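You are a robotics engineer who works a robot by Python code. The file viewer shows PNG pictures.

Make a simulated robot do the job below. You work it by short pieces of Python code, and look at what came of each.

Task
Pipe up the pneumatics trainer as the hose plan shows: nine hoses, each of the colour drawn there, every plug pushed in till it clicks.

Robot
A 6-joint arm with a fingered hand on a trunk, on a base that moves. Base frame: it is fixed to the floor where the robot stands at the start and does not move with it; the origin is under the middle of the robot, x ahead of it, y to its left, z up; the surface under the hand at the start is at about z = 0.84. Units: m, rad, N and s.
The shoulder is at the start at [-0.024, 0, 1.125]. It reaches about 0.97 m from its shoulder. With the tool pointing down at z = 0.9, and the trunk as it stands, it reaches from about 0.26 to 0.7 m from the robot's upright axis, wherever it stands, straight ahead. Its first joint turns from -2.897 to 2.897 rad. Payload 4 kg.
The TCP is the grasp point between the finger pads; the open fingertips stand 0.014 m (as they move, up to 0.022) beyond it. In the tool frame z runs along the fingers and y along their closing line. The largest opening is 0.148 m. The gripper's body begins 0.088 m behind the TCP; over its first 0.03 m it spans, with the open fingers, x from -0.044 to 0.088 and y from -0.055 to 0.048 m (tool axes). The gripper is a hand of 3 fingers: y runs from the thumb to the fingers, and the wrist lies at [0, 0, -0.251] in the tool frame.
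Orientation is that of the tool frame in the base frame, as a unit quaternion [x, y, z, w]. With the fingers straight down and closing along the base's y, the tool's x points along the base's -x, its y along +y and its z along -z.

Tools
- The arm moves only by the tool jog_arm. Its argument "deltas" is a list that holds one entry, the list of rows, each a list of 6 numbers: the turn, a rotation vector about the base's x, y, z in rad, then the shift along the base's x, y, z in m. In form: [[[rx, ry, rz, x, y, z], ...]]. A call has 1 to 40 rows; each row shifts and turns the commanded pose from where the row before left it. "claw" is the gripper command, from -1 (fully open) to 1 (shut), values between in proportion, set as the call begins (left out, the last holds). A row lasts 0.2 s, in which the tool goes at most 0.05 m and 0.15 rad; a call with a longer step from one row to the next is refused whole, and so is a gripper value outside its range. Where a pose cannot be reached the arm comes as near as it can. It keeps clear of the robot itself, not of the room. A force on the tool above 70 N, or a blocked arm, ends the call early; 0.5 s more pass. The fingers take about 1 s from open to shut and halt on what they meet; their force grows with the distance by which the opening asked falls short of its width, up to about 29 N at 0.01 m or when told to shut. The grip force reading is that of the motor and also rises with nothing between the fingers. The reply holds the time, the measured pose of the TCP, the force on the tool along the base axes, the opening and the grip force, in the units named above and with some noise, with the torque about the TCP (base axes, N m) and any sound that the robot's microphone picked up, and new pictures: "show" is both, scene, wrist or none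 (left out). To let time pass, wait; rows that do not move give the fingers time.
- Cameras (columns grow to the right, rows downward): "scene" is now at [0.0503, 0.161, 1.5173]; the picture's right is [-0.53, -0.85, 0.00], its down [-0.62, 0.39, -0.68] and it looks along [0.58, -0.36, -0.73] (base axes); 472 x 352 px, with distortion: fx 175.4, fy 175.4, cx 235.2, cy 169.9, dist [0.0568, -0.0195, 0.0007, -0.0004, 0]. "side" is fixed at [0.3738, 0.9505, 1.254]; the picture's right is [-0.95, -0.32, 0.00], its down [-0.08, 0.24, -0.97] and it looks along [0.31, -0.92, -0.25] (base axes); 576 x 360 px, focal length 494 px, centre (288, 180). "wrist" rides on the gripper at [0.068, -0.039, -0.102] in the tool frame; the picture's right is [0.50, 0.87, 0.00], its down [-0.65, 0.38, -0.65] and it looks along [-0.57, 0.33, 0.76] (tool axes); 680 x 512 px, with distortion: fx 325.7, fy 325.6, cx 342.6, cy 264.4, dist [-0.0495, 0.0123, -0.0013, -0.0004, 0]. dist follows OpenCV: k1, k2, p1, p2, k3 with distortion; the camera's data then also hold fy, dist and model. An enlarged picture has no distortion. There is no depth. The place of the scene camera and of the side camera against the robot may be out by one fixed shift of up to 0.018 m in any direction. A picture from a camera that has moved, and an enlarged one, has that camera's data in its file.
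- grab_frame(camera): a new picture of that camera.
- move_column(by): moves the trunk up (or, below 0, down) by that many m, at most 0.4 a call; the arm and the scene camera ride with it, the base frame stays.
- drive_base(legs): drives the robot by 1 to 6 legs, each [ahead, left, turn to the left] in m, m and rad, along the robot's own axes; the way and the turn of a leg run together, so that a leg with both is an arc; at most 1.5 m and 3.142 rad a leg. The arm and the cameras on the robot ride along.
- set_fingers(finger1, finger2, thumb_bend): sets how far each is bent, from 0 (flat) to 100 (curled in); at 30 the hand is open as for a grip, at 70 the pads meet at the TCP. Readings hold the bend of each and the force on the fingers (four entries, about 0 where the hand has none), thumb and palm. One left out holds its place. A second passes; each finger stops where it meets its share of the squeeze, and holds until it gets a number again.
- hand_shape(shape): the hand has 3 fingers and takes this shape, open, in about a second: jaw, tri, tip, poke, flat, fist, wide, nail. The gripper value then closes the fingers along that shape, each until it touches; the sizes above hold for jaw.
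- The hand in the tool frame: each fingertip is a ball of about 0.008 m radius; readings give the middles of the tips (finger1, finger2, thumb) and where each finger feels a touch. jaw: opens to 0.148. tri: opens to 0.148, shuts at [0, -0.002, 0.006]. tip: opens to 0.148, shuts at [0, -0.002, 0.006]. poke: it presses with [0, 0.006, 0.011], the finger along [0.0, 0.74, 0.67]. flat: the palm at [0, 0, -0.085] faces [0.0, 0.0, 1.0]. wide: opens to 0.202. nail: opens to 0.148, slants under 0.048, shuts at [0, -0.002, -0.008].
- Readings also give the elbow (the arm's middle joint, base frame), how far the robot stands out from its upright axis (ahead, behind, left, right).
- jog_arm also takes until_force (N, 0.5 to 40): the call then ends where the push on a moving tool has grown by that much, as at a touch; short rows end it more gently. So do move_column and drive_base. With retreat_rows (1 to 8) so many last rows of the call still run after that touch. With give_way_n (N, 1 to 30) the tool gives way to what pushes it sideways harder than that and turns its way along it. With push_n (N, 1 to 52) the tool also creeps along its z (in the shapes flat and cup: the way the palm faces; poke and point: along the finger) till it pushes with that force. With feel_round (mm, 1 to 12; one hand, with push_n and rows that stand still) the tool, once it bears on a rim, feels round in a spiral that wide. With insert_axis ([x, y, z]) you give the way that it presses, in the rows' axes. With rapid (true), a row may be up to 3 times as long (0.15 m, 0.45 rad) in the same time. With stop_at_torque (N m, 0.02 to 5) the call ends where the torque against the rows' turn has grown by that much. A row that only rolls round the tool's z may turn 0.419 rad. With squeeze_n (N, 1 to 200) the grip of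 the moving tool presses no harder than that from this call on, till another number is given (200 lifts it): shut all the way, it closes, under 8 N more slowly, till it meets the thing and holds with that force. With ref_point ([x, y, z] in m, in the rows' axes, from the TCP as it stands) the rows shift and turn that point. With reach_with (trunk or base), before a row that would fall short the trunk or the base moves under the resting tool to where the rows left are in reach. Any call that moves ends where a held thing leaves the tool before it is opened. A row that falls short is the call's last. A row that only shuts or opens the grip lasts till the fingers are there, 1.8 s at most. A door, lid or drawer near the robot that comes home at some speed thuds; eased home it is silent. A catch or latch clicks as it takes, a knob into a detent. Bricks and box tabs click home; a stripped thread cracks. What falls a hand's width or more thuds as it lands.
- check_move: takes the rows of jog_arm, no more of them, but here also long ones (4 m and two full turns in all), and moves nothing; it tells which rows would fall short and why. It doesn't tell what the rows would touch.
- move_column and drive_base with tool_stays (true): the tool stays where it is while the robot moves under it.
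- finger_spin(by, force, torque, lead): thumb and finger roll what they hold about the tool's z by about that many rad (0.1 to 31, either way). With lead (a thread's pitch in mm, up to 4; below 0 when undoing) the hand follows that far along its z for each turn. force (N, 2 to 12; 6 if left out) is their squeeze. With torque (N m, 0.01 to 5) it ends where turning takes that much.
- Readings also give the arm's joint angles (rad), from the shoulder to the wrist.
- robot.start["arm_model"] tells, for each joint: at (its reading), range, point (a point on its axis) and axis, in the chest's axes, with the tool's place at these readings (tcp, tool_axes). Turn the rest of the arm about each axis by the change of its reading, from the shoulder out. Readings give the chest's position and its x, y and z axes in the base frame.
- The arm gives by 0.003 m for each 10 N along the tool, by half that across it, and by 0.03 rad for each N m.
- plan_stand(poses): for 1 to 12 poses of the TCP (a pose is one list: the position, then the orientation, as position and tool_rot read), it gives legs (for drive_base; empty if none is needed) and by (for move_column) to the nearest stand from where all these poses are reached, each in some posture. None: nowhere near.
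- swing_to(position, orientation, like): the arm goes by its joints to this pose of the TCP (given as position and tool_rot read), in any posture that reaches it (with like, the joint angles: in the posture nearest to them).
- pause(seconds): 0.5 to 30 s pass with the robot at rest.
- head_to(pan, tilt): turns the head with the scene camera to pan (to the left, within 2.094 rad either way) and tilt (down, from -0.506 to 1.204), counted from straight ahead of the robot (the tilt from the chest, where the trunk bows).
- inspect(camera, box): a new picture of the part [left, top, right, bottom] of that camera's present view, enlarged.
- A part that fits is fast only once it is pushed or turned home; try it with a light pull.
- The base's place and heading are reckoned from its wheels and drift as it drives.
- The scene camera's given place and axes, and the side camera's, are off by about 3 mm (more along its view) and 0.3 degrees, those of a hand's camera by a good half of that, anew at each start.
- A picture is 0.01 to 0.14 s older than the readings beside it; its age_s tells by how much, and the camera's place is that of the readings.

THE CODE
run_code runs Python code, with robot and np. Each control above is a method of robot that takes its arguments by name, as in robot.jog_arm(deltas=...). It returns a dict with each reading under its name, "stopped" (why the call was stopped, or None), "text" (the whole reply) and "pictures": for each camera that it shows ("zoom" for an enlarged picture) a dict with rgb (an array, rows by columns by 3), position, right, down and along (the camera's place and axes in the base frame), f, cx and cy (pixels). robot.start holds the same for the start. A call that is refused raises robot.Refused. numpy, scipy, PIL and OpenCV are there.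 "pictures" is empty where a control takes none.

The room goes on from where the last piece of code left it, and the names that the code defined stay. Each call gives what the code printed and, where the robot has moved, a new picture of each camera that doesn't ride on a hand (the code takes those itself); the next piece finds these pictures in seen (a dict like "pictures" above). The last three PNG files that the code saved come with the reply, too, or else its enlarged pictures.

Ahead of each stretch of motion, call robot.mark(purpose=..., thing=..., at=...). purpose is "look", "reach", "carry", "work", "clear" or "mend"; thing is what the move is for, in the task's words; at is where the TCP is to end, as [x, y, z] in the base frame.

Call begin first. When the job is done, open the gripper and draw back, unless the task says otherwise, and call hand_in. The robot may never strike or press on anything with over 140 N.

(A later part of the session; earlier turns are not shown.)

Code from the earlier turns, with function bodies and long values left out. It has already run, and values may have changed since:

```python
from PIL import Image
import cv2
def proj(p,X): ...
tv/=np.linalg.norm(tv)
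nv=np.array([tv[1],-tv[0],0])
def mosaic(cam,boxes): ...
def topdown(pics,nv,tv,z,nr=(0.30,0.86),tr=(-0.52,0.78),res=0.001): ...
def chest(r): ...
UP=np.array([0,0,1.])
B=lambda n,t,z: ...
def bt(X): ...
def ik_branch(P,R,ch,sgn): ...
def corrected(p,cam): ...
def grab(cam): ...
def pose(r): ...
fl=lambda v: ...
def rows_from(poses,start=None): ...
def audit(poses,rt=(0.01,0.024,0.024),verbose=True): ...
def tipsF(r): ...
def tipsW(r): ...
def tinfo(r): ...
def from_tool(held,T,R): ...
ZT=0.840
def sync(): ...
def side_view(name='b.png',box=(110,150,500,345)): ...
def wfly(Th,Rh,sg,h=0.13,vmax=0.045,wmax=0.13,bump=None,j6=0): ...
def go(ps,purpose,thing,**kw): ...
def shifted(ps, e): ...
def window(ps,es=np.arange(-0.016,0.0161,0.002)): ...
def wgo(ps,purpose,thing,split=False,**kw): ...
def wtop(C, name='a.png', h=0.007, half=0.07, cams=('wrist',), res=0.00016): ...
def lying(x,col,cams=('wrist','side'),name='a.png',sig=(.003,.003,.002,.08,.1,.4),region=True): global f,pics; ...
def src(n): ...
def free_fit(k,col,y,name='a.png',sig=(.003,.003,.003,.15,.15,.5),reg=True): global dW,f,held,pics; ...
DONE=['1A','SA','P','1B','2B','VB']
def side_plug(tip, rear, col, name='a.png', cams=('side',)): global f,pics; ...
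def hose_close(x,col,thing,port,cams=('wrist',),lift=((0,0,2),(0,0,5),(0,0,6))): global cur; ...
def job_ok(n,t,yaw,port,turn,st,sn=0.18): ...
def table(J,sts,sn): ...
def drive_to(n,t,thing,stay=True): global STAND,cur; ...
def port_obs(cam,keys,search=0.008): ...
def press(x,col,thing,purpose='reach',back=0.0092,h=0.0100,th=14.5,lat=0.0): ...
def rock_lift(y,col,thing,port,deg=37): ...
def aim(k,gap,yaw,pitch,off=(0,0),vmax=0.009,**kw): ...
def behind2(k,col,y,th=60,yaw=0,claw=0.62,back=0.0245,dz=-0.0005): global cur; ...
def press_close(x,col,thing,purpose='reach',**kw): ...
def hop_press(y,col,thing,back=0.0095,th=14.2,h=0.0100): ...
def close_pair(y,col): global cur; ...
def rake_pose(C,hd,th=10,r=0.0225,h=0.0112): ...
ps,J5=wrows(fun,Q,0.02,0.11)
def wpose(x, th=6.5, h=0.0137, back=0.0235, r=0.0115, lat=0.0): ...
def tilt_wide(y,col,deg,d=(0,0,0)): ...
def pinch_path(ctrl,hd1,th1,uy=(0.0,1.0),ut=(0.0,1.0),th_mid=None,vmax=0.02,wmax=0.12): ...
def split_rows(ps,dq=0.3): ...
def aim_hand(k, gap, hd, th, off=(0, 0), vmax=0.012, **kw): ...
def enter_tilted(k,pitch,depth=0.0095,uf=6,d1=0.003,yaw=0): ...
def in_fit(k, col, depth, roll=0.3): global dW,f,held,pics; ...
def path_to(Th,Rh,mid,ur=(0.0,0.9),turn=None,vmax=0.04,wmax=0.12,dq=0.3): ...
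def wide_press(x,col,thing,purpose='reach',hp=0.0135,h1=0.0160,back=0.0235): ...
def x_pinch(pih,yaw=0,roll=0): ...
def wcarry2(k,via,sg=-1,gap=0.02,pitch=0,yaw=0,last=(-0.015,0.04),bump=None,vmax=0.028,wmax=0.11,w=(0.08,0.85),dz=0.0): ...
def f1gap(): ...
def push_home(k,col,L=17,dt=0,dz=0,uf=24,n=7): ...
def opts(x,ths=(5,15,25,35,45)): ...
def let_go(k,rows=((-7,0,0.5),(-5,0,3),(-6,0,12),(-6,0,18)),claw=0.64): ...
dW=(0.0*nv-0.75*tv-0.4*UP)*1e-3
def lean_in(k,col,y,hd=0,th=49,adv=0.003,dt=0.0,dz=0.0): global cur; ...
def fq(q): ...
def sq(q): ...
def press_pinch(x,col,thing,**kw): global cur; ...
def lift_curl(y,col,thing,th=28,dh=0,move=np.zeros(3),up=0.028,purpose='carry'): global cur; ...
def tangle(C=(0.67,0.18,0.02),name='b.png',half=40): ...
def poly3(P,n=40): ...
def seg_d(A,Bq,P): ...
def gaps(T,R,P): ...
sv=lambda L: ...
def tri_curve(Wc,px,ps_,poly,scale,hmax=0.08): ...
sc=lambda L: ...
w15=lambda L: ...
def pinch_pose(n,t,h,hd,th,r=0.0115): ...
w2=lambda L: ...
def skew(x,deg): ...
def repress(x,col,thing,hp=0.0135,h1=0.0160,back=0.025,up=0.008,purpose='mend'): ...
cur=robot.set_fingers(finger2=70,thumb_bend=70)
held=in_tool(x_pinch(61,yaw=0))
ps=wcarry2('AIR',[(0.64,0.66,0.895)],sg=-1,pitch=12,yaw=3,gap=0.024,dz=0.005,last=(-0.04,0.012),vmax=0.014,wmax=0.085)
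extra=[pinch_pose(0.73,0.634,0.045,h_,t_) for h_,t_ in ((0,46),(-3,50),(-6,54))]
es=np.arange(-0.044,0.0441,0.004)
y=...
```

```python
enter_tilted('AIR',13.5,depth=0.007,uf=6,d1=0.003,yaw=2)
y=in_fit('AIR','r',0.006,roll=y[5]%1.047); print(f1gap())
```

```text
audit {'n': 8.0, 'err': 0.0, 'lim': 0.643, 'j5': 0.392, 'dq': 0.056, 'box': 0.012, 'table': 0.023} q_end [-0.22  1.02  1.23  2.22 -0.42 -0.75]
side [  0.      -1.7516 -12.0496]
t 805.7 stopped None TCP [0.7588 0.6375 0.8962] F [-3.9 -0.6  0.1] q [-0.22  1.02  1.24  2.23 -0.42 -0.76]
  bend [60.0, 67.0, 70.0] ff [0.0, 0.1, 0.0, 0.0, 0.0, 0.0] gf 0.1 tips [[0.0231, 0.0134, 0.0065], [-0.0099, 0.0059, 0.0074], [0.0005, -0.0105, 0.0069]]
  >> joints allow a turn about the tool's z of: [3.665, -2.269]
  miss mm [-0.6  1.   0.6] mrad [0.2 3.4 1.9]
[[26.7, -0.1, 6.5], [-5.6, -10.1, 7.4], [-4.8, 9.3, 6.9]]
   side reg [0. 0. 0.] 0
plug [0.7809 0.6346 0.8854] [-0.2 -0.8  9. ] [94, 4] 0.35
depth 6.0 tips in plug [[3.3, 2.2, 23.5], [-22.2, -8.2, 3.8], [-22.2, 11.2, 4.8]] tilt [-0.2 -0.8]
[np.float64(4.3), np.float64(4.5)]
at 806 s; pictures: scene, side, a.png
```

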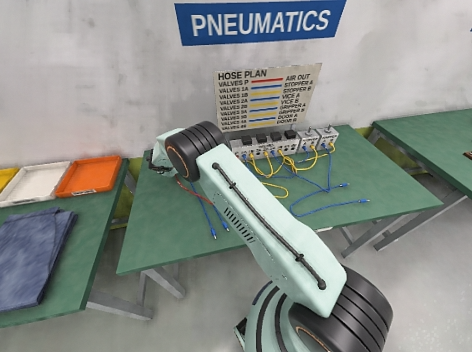

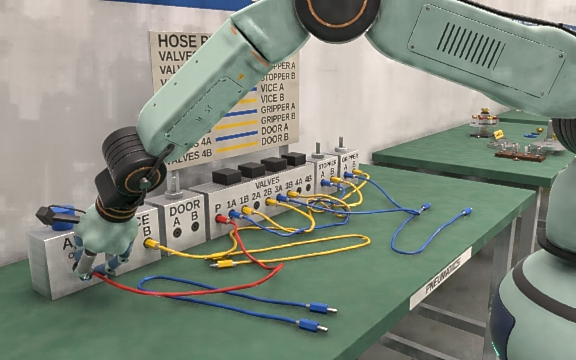

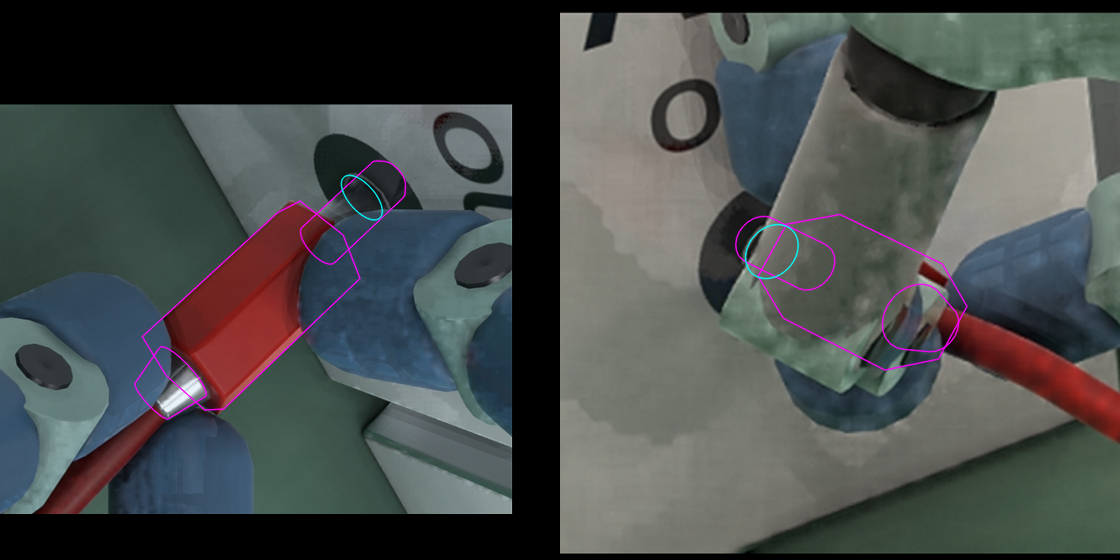

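```python
y=lean_in('AIR','r',y,hd=0,th=49,adv=0.003,dz=-0.0012,dt=-0.0008)
```

```text
audit {'n': 8.0, 'err': 0.0, 'lim': 0.723, 'j5': 0.406, 'dq': 0.187, 'box': 0.013, 'table': 0.038} q_end [-0.26  1.02  1.38  1.4  -0.47  0.09]
t 808.6 stopped None TCP [0.7607 0.6356 0.896 ] F [-2.7  0.3 -0.7] q [-0.26  1.02  1.38  1.4  -0.47  0.09]
  bend [65.0, 67.0, 70.0] ff [0.0, 0.1, 0.0, 0.1, 0.0, 0.0] gf 0.1 tips [[0.0154, 0.009, 0.0059], [-0.0099, 0.0059, 0.0074], [0.0005, -0.0105, 0.0069]]
  >> joints allow a turn about the tool's z of: [2.793, -2.967]
  miss mm [ 1.4 -0.2 -0.6] mrad [3.4 0.8 2.7]
   side reg [ 0. -0.  0.] 1
plug [0.7849 0.6339 0.884 ] [  1.6   2.8 -16.8] [75, 32] 0.31
depth 9.9 tips in plug [[-8.7, 2.9, 23.2], [-23.2, -6.7, 4.5], [-22.6, 12.7, 5.5]] tilt [1.6 2.8]
[np.float64(16.0), np.float64(17.1)] [[17.8, -0.1, 5.9], [-5.6, -10.1, 7.4], [-4.8, 9.3, 6.9]]
at 809 s; pictures: scene, side, a.png
```

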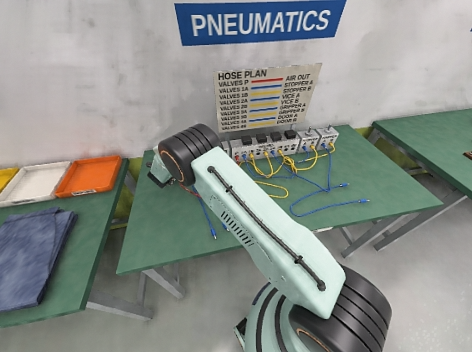

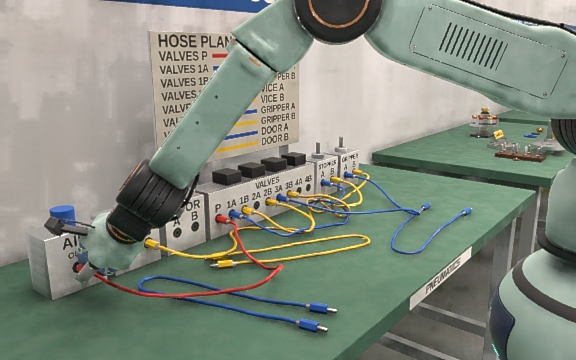

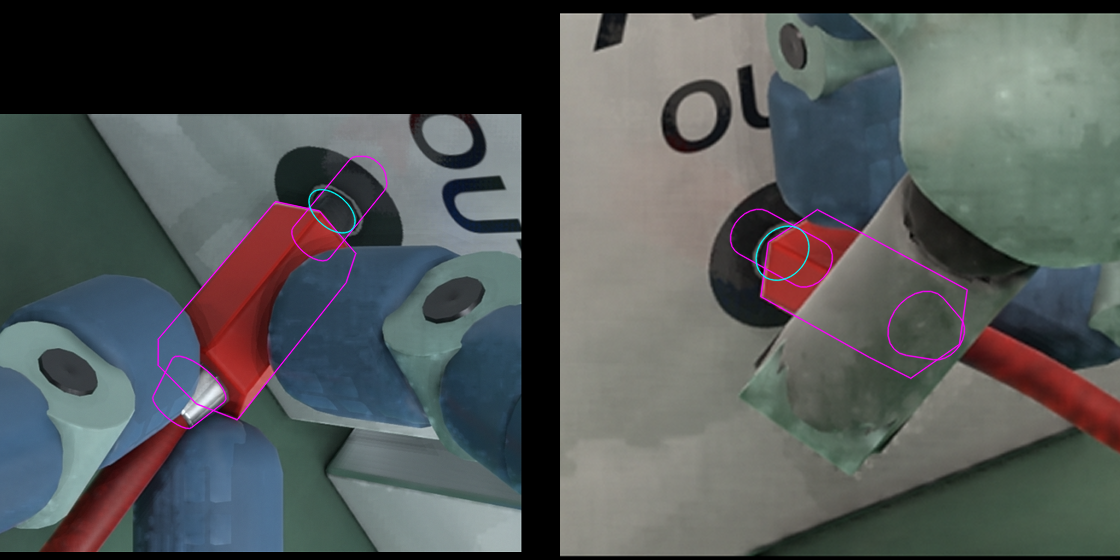

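```python
y=push_home('AIR','r',L=16,dt=-0.8,dz=-0.3,uf=22,n=8); print(DONE)
```

```text
t 810.9 stopped None TCP [0.7715 0.6355 0.8956] F [-15.1  -0.6   0.6] q [-0.25  1.04  1.33  1.45 -0.45  0.02]
  bend [65.0, 67.0, 70.0] ff [0.0, 4.0, 0.0, 0.1, 5.7, 0.0] gf 4.8 tips [[0.0154, 0.009, 0.0059], [-0.0118, 0.0042, 0.0069], [0.0005, -0.0105, 0.0069]]
  >> touch: [-, [-0.0066, 0.0054, 0.0118], [0.0004, -0.0061, 0.011]]
  >> joints allow a turn about the tool's z of: [2.967, -2.967]
  >> heard: snap
  touch f2 [-3.  -8.  11.8] h 45.5
  touch th [-2.7  5.5 11. ] h 46.3
  moved [10.1 -1.  -1. ]
[[17.8, -0.1, 5.9], [-8.1, -9.5, 6.9], [-4.8, 9.3, 6.9]] [np.float64(5.9), np.float64(6.9)] SNAP
depth wrist 15.4 side 20.4 tips in plug [[-4.7, 0.6, 21.9], [-21.0, -9.0, 1.7], [-18.9, 9.9, 4.2]] tilt [-0.4  0.8]
['1A', 'SA', 'P', '1B', '2B', 'VB', 'SB', '3B', 'GB', '3A', 'GA', 'AIR']
at 811 s; pictures: scene, side, a.png
```

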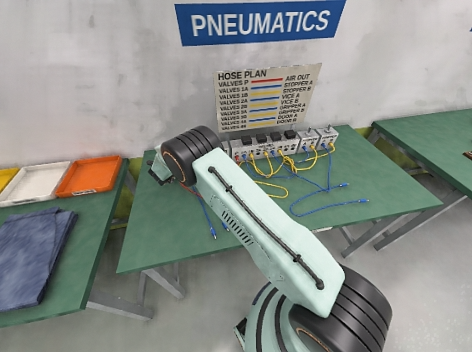

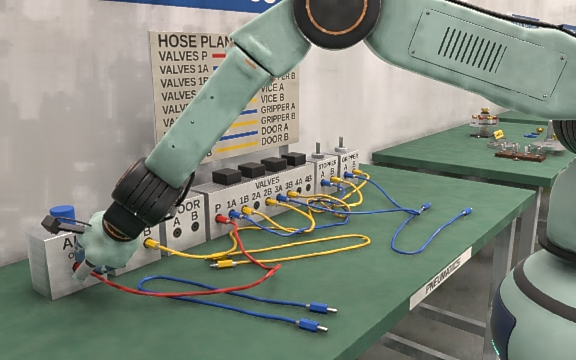

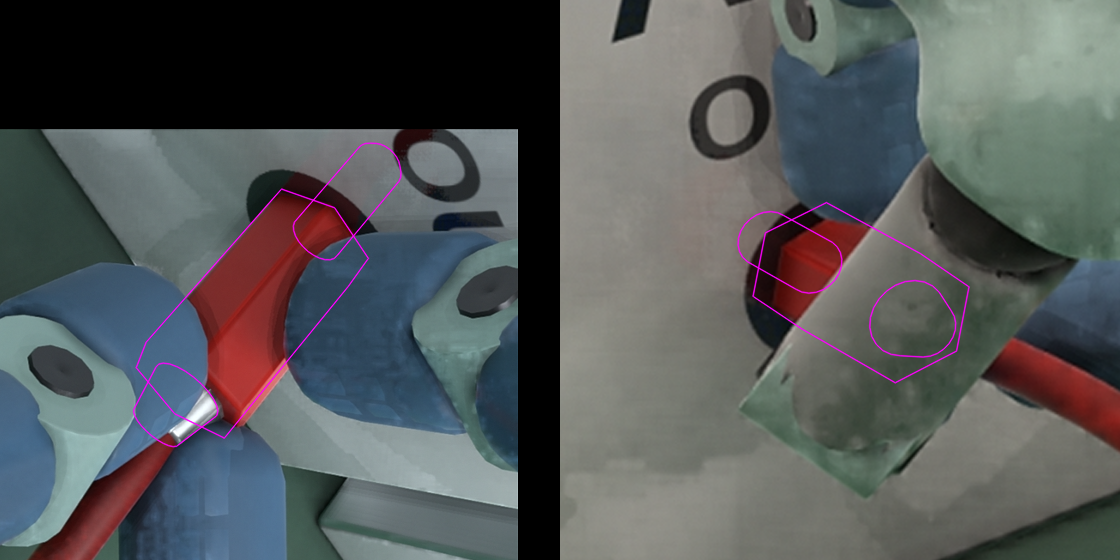

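```python
let_go('AIR')
side_view('a.png',box=(40,150,500,345))
print(tipsF(cur).round(1).tolist())
```

```text
t 812.3 stopped None TCP [0.7533 0.6357 0.9276] F [ 0.3  0.3 -1.1] q [-0.27  0.94  1.44  1.44 -0.47  0.05]
  bend [63.0, 63.0, 63.0] ff [0.0, 0.0, 0.0, 0.0, 0.1, 0.0] gf 0.0 tips [[0.0183, 0.011, 0.0065], [-0.019, 0.0102, 0.006], [0.0002, -0.0207, 0.0069]]
  >> joints allow a turn about the tool's z of: [2.967, -2.967]
  moved [-17.2  -0.7  31.9]
[[21.3, -0.4, 6.5], [-11.4, -18.3, 6.0], [-10.2, 18.0, 6.9]]
at 812 s; pictures: scene, side, a.png
```

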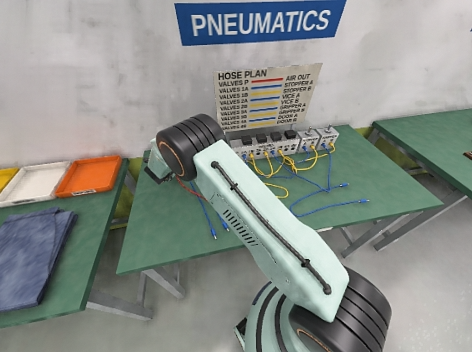

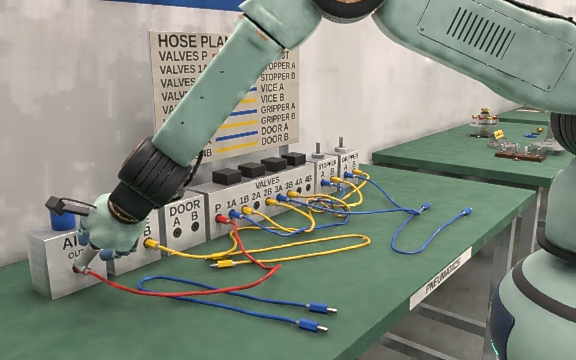

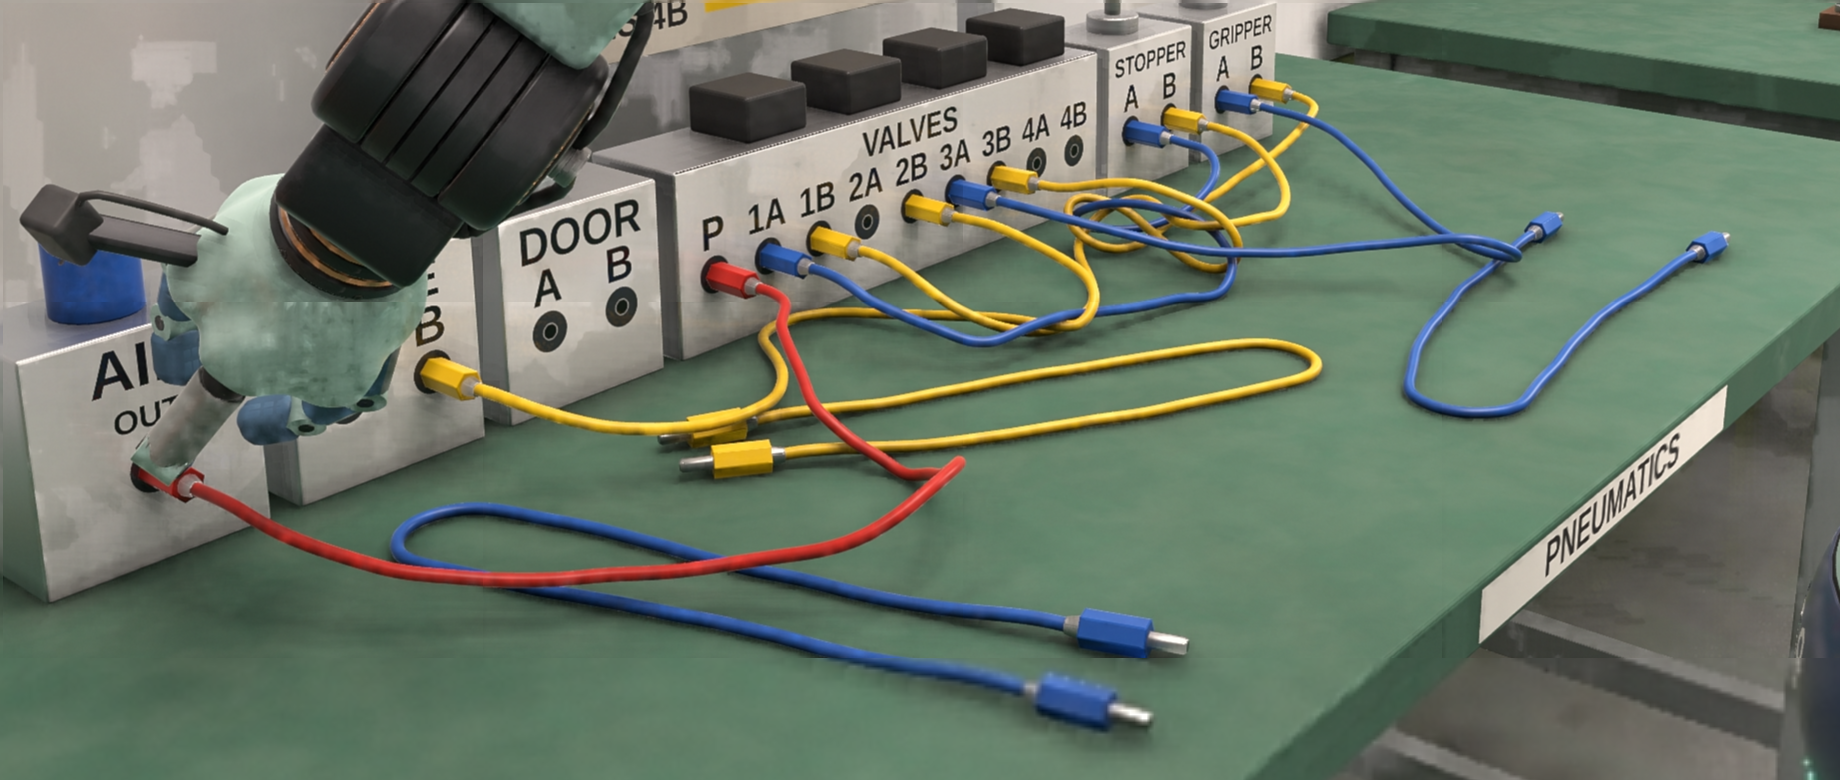

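```python
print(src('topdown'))
def top_side(name='b.png',nr=(0.33,0.83),tr=(-0.30,0.72),h=0.004,res=0.0007,cam='side'):
    if cam=='side':
        ps_=[corrected(robot.inspect(camera='side',box=[x,y,x+144,y+90])['pictures']['zoom'],'side') for x in range(40,433,98) for y in (160,215,270)]
    else:
        Sc=grab('scene'); uv=proj(Sc,np.array([B(n,t,ZT) for n in nr for t in(tr[0],0.2,tr[1])])); lo=np.maximum(uv.min(0),0).astype(int); hi=np.minimum(uv.max(0),[472,352]).astype(int)
        bx=[[min(x,392),min(y,292),min(x,392)+80,min(y,292)+60] for x in range(lo[0],hi[0]-20,62) for y in range(lo[1],hi[1]-15,46)]; ps_=[corrected(p,'scene') for p in mosaic('scene',bx)]+[Sc]
    im=np.ascontiguousarray(topdown(ps_,nv,tv,ZT+h,nr=nr,tr=tr,res=res)); globals()['TD']=(nr[1],tr[1],res,h)
    Image.fromarray(im).save(name); return im
im=top_side('b.png'); im2=top_side('c.png',cam='scene')
```

```text
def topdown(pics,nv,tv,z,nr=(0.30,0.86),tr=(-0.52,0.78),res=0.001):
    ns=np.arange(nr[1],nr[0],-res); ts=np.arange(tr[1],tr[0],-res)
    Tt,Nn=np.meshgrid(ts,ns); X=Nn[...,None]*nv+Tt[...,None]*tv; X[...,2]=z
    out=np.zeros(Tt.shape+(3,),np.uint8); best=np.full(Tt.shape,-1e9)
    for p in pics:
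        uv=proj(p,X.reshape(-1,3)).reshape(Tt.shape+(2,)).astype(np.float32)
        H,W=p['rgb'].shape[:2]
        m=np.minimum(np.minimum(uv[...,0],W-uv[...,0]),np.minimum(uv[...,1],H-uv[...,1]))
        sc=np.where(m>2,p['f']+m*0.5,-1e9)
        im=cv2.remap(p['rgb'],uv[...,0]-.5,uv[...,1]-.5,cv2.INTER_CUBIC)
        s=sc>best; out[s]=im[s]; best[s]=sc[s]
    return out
at 812 s; pictures: b.png, c.png
```

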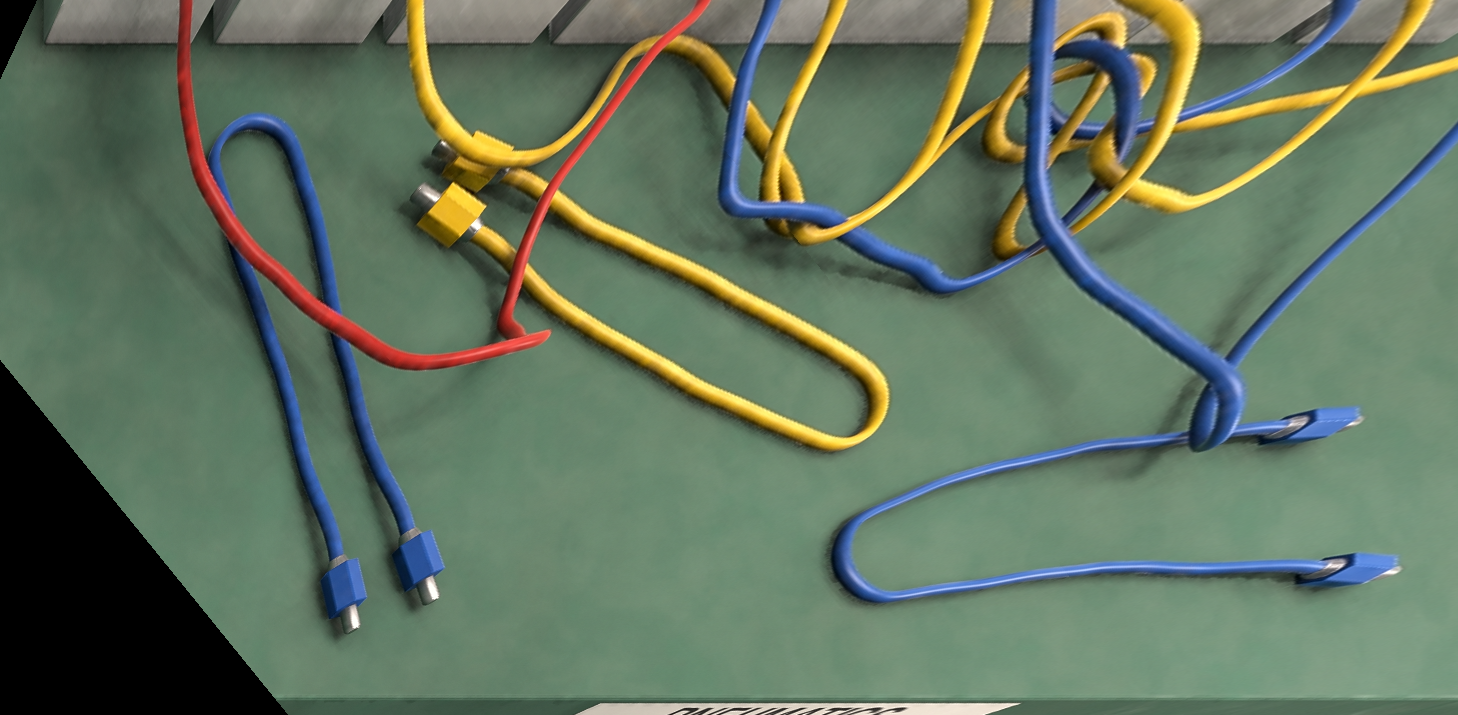

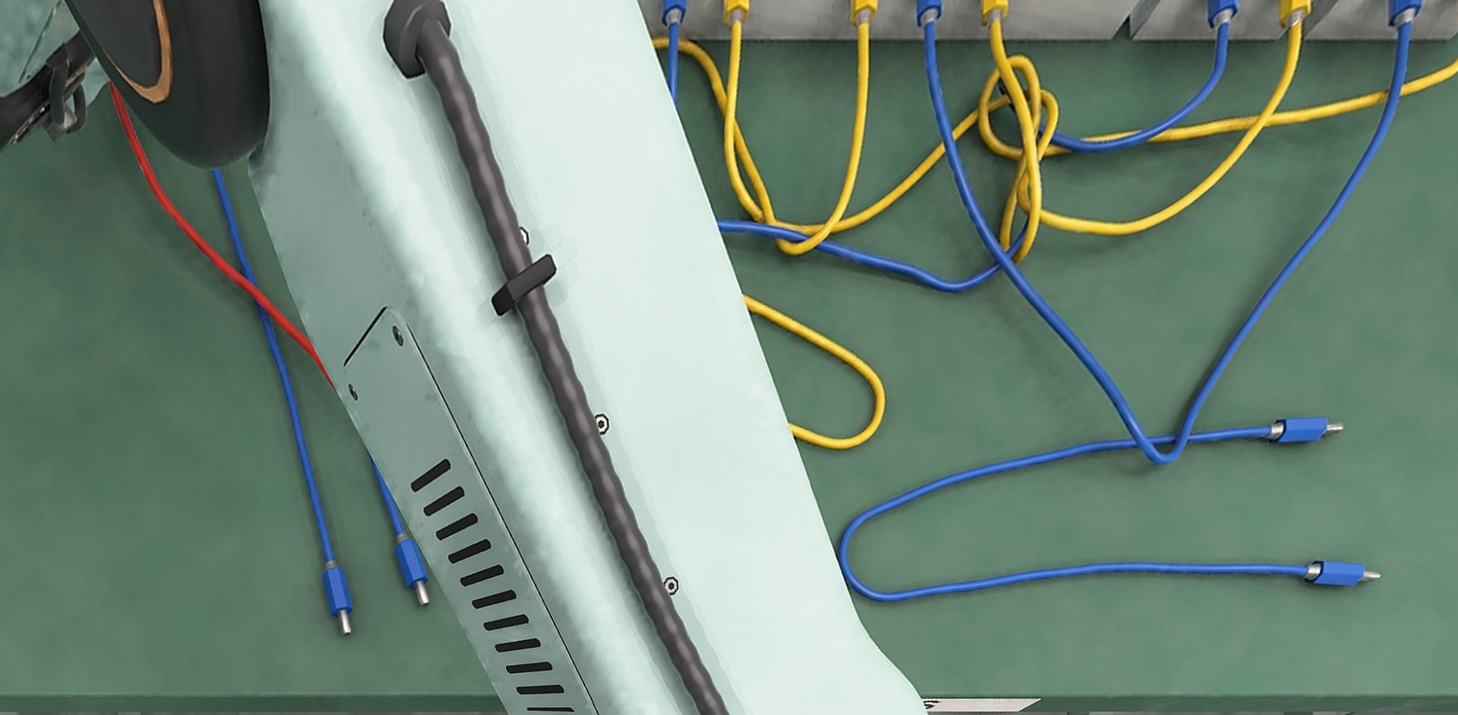

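```python
Th,Rh=pinch_pose(0.556,0.147,0.045,55,10)
ps=wfly(Th,Rh,+1,h=0.15,vmax=0.045,wmax=0.12); print(J5.round(2))
for p in ps[::2]: print(bt(p[0]).round(3))
print(window(ps,np.arange(-0.044,0.0441,0.004)))
print(f1gap())
```

```text
q [-0.27  0.94  1.44  1.43 -0.47  0.06] -> [ 0.73  0.67  1.91  0.46  0.51 -0.68] margin [0.5 3. ] rows 16 clear [0.064 0.033]
[-0.47 -0.41 -0.35 -0.31 -0.26 -0.2  -0.1   0.04  0.16  0.24  0.29  0.34  0.41  0.48  0.51  0.51]
[0.744 0.62  0.938]
[0.714 0.555 0.958]
[0.685 0.484 0.967]
[0.657 0.412 0.971]
[0.629 0.339 0.969]
[0.602 0.267 0.96 ]
[0.575 0.197 0.94 ]
[0.559 0.153 0.903]
...........########....
(8, np.float64(0.014000000000000054))
[np.float64(20.5), np.float64(22.1)]
at 812 s; pictures: scene, side
```

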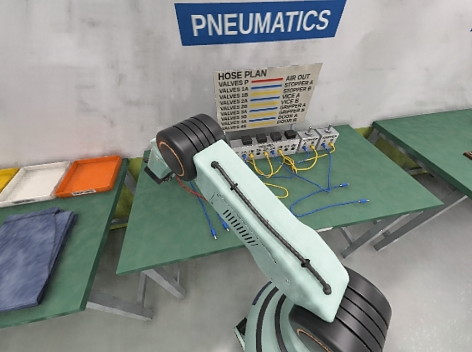

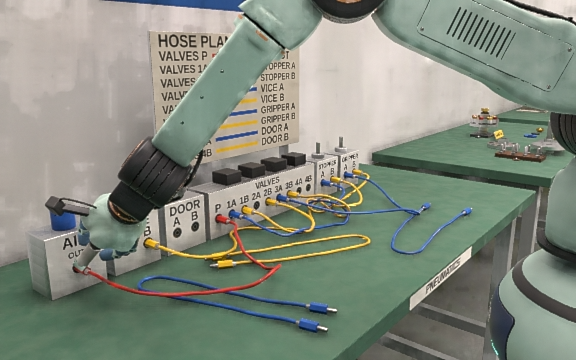

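```python
robot.mark(purpose='reach',thing='loop of the loose yellow hose',at=fl(Th))
cur=robot.set_fingers(finger1=52,finger2=68,thumb_bend=68); sync()
if wgo(ps,'reach','loop of the loose yellow hose'):
    print(tipsF(cur).round(1).tolist())
    wtop(B(0.56,0.14,ZT),name='a.png',h=0.003,half=0.10,res=0.00025)
    im=np.array(Image.open('a.png'))
    for t_ in tipsW(cur):
        b_=bt(t_); cv2.circle(im,(int((TD[1]-b_[1])/TD[2]),int((TD[0]-b_[0])/TD[2])),int(0.011/TD[2]),(255,0,255),1)
    Image.fromarray(im).save('a.png'); print(TD)
```

```text
...........#######.....
t 817.3 stopped None TCP [0.5579 0.1506 0.8918] F [-0.7 -0.2  0. ] q [ 0.73  0.67  1.91  0.47  0.5  -0.69]
  bend [52.0, 68.0, 68.0] ff [0.1, 0.0, 0.0, 0.1, 0.0, 0.1] gf 0.1 tips [[0.0358, 0.0213, 0.0057], [-0.0098, 0.0062, 0.0063], [-0.0001, -0.0121, 0.0057]]
  >> joints allow a turn about the tool's z of: [3.665, -2.269]
  miss mm [-0.8 -0.2 -0.1] mrad [-0.7 -7.1 -2.9]
[[41.7, -0.5, 5.7], [-5.4, -10.3, 6.3], [-6.1, 10.4, 5.7]]
(np.float64(0.6599999999999999), np.float64(0.24000000000000002), 0.00025, 0.003)
at 817 s; pictures: scene, side, a.png
```

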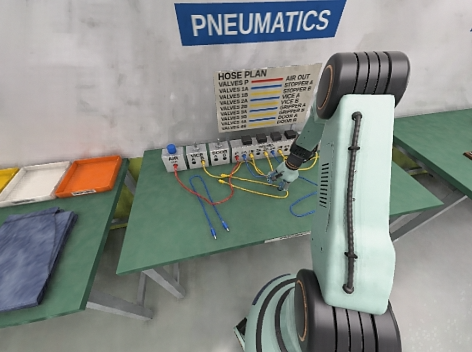

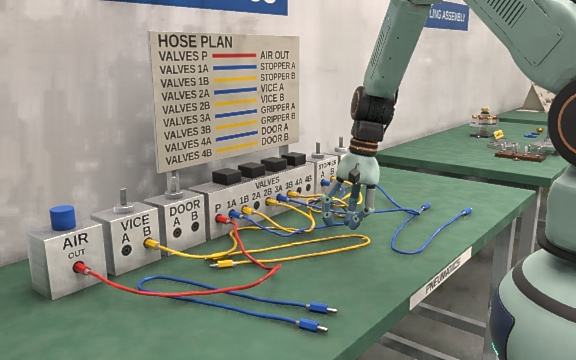

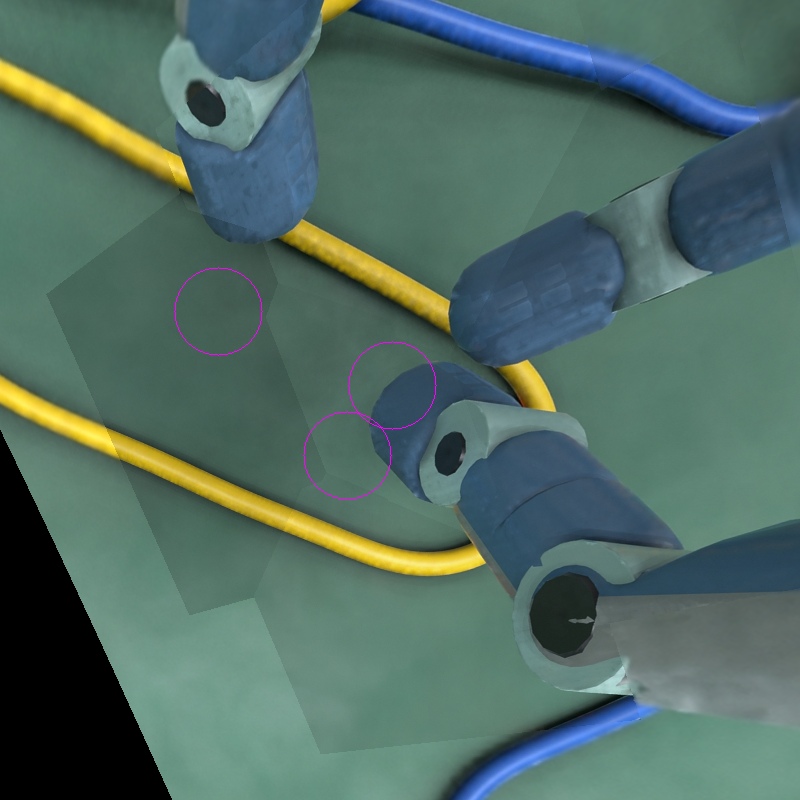

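```python
pts=[(0.555,0.146,0.03),(0.553,0.142,0.018),(0.551,0.137,0.012),(0.547,0.127,0.0108)]
for s in np.linspace(0,1,10)[1:]: pts.append((0.547+(0.507-0.547)*s,0.127+(0.003-0.127)*s,0.0108))
ps=[pinch_pose(*p,55+8*min(1,max(0,(i-3)/9)),10) for i,p in enumerate(pts)]; audit(ps,(0.042,0.012,0.012))
if go(ps,'work','draw the loose yellow hose out by its loop'):
    tinfo(cur); im=top_side('b.png'); side_view('a.png')
```

```text
audit {'n': 13.0, 'err': 0.0, 'lim': 0.663, 'j5': 0.459, 'dq': 0.037, 'box': 0.206, 'table': -0.0} q_end [ 1.03  0.82  1.76  0.42  0.6  -1.08]
t 820.8 stopped None TCP [0.5108 0.0064 0.858 ] F [-0.   0.1  0.7] q [ 1.02  0.82  1.75  0.4   0.61 -1.06]
  bend [52.0, 69.0, 68.0] ff [0.0, 0.0, 0.0, 0.1, 0.0, 0.0] gf 0.1 tips [[0.0358, 0.0213, 0.0057], [-0.0093, 0.0062, 0.0062], [-0.0001, -0.0121, 0.0057]]
  >> joints allow a turn about the tool's z of: [4.014, -1.92]
  miss mm [ 1.7 -0.8  0.3] mrad [-2.   3.   1.3]
at 821 s; pictures: scene, side, b.png, a.png
```

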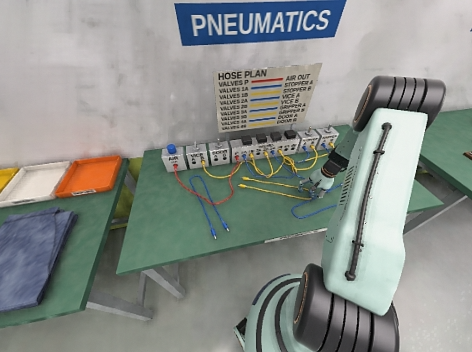

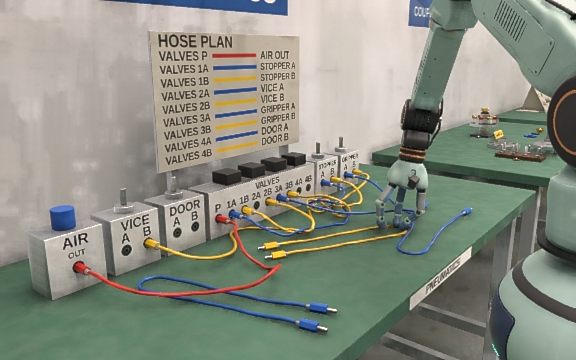

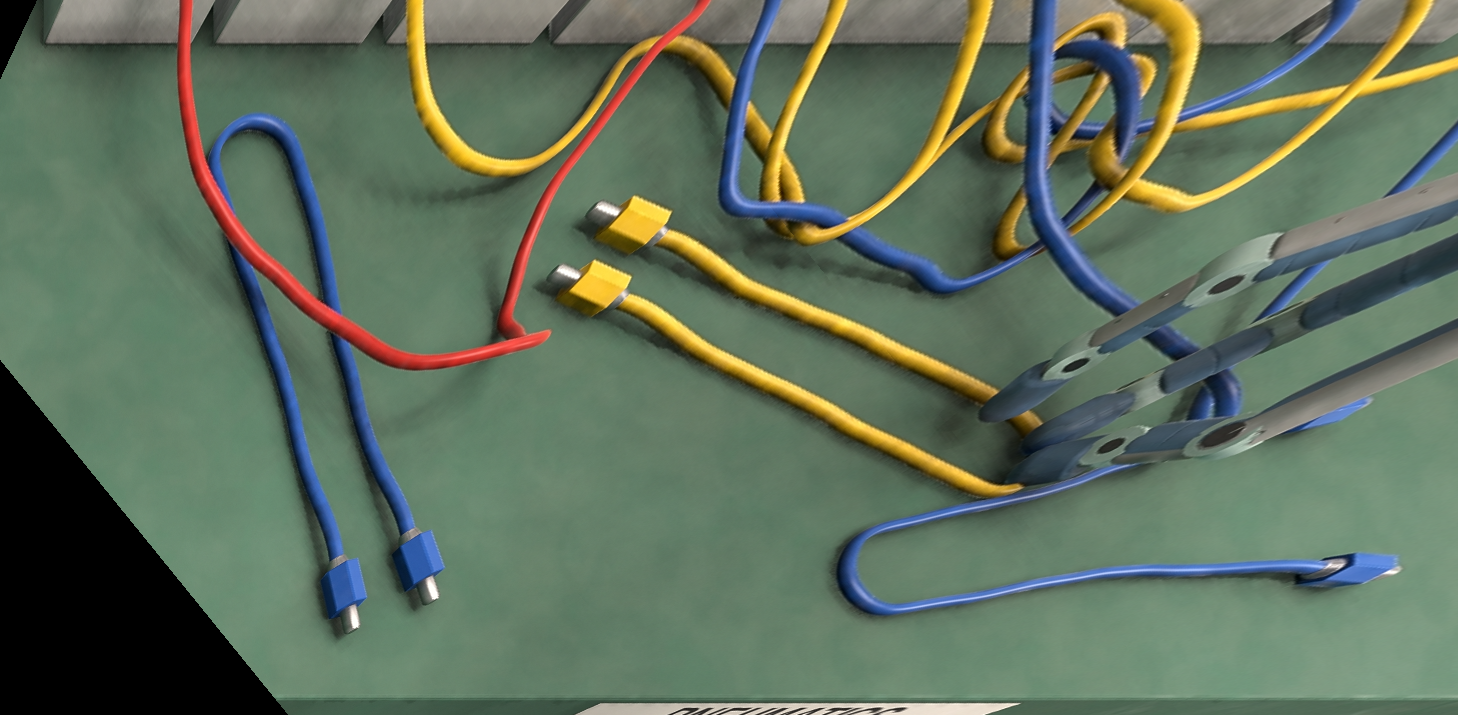

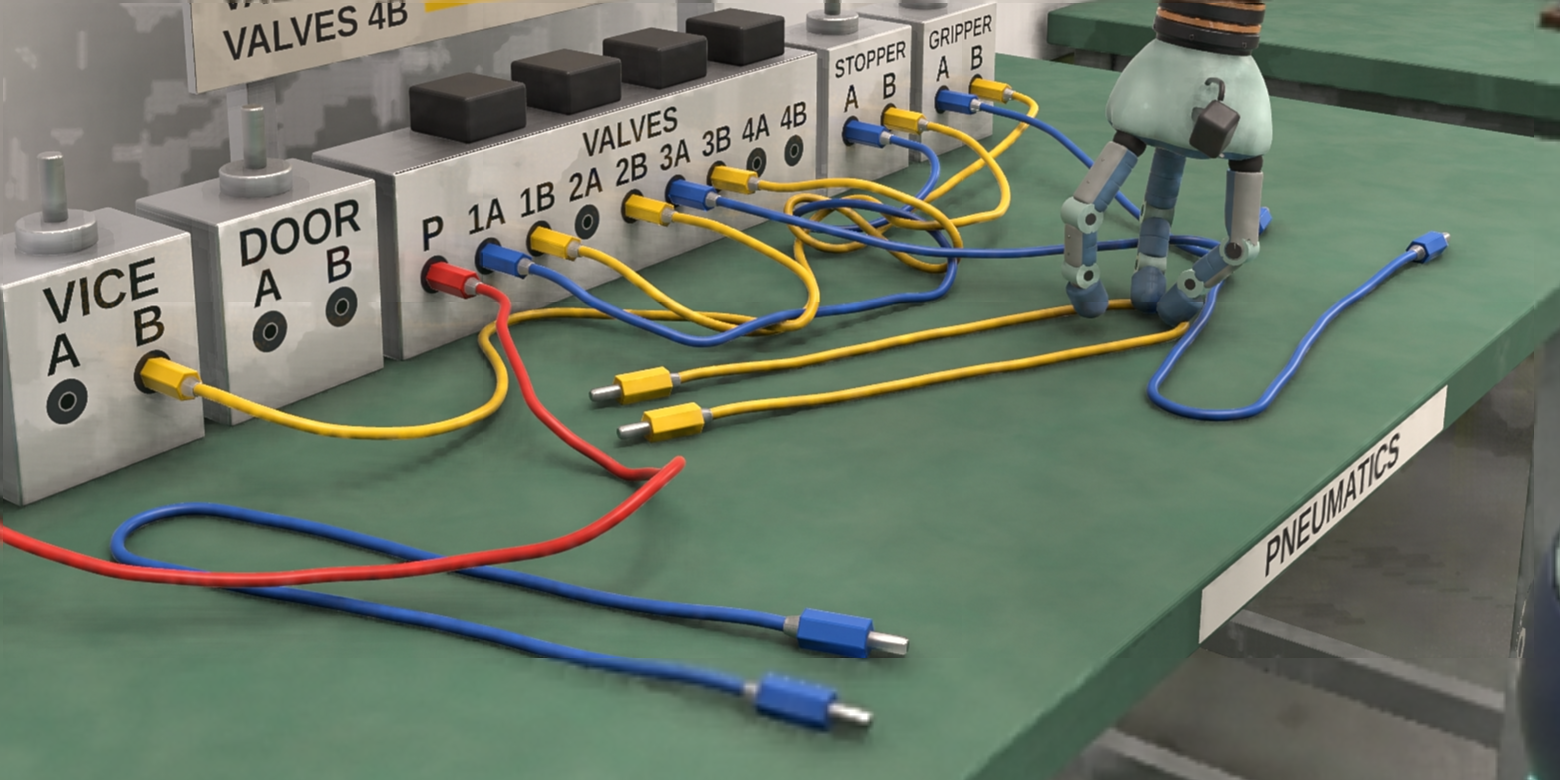

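```python
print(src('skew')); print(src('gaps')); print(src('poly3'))
xr=side_plug((590,395),(682,378),'y',cams=('side','scene'))
xl=side_plug((617,433),(712,413),'y',name='b.png',cams=('side','scene'))
im=top_side('c.png',cam='scene')
```

```text
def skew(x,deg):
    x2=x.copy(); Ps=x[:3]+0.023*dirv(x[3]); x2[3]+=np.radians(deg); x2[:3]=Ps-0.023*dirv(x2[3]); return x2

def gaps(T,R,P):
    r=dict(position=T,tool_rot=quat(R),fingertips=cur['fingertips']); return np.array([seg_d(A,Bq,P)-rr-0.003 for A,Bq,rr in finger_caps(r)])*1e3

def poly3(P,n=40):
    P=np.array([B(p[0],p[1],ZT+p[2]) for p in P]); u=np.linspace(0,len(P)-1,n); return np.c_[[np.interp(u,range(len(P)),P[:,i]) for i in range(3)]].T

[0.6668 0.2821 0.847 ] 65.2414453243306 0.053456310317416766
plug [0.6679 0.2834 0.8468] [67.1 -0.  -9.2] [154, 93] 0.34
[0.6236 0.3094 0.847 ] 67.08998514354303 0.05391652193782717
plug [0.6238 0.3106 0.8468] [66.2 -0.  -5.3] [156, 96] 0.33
at 821 s; pictures: a.png, b.png, c.png
```

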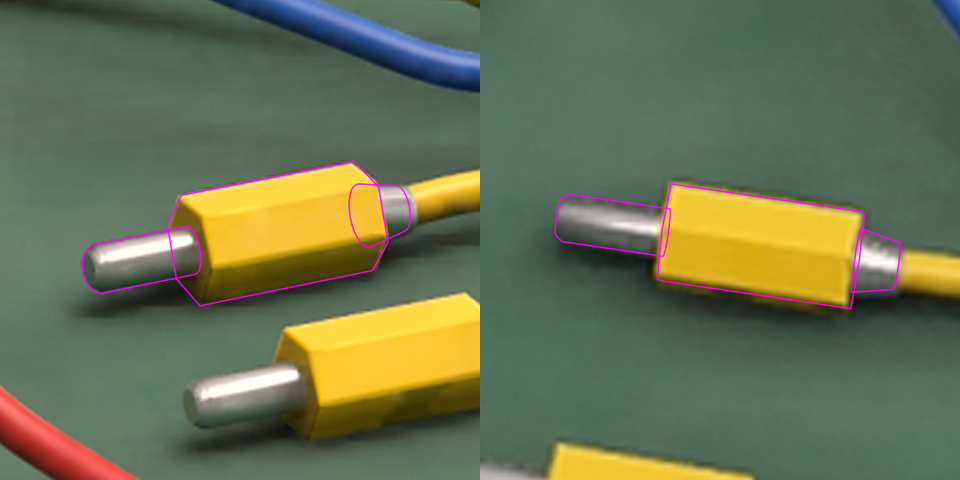

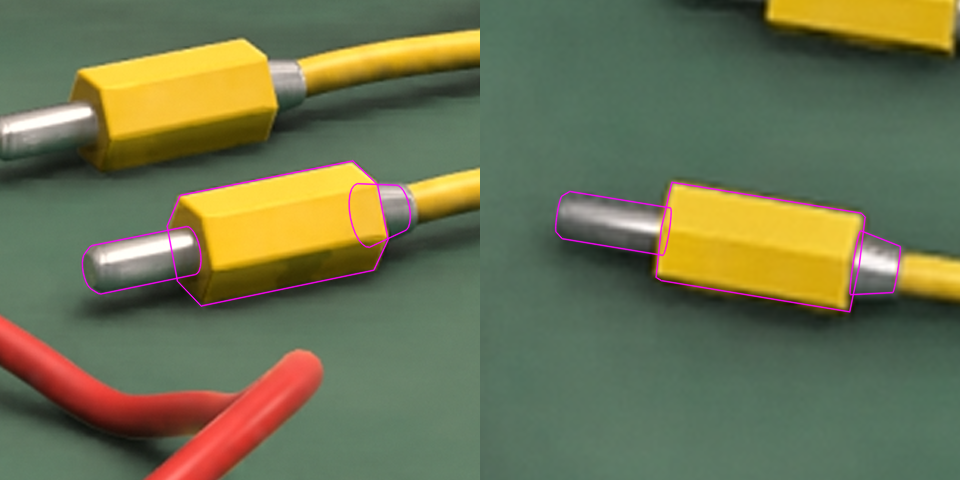

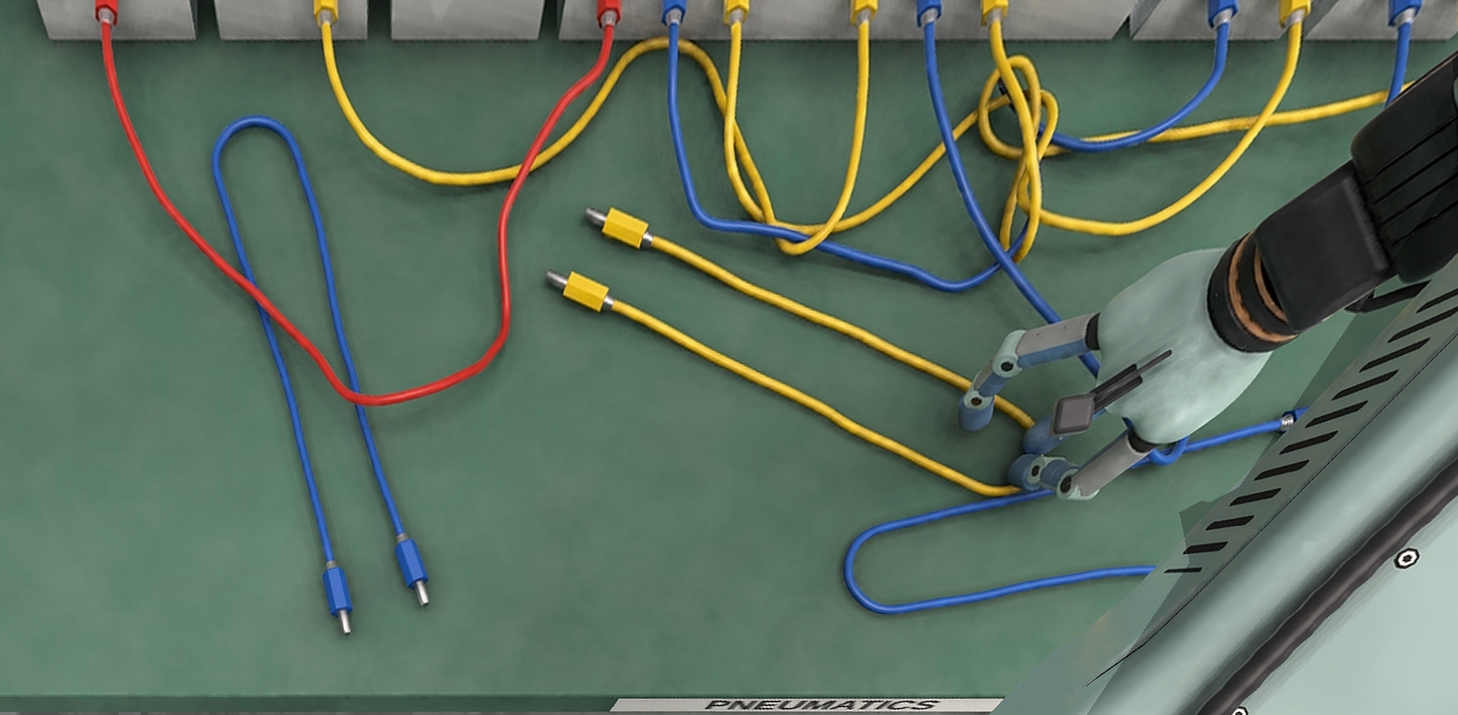

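```python
x=xr.copy(); Th,Rh=wpose(x,th=5,h=0.0137+0.032); T0=pose(cur)[0]
ps=path_to(Th,Rh,[T0+0.07*UP+0.01*tv,B(0.60,0.13,ZT+0.11),Th+0.04*UP],vmax=0.04); audit(ps,(0.042,0.019,0.019))
for p in ps: print(bt(p[0]).round(3))
if go(ps,'reach','yellow hose plug for 4B'):
    cur=robot.set_fingers(finger1=52,finger2=65,thumb_bend=64); print(tipsF(cur).round(1).tolist())
    x=lying(x,'y',cams=('wrist','side'),sig=(.003,.003,.0005,.05,.02,.2))
    Image.fromarray(grab('wrist')['rgb']).save('b.png')
```

```text
audit {'n': 11.0, 'err': 0.0, 'lim': 0.786, 'j5': 0.629, 'dq': 0.085, 'box': 0.101, 'table': 0.018} q_end [ 0.43  0.81  1.56  0.18  0.69 -0.34]
[0.513 0.013 0.876]
[0.527 0.034 0.901]
[0.544 0.061 0.916]
[0.563 0.091 0.925]
[0.582 0.121 0.93 ]
[0.6   0.152 0.931]
[0.618 0.183 0.93 ]
[0.635 0.214 0.926]
[0.65  0.245 0.916]
[0.659 0.263 0.902]
[0.661 0.267 0.892]
t 823.5 stopped None TCP [0.6616 0.2661 0.8915] F [ 1.2 -0.3 -0.4] q [ 0.44  0.82  1.54  0.18  0.7  -0.34]
  bend [52.0, 68.0, 68.0] ff [0.0, 0.0, 0.0, 0.1, 0.1, 0.0] gf 0.1 tips [[0.0358, 0.0213, 0.0057], [-0.0102, 0.0054, 0.0061], [-0.0001, -0.0121, 0.0057]]
  >> joints allow a turn about the tool's z of: [3.316, -2.618]
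  miss mm [ 0.9 -0.5 -0.7] mrad [ 4.4  4.1 -1.1]
[[41.7, -0.5, 5.7], [-8.8, -14.9, 5.2], [-9.3, 16.8, 5.1]]
plug [0.6687 0.2825 0.8465] [66.4 -0.2  0.2] [163, 155] 0.28
[[23.2, -1.0, 43.3], [-26.9, -16.0, 39.3], [-27.7, 15.7, 39.5]] [49.8 45.8 46. ]
at 824 s; pictures: scene, side, a.png, b.png
```

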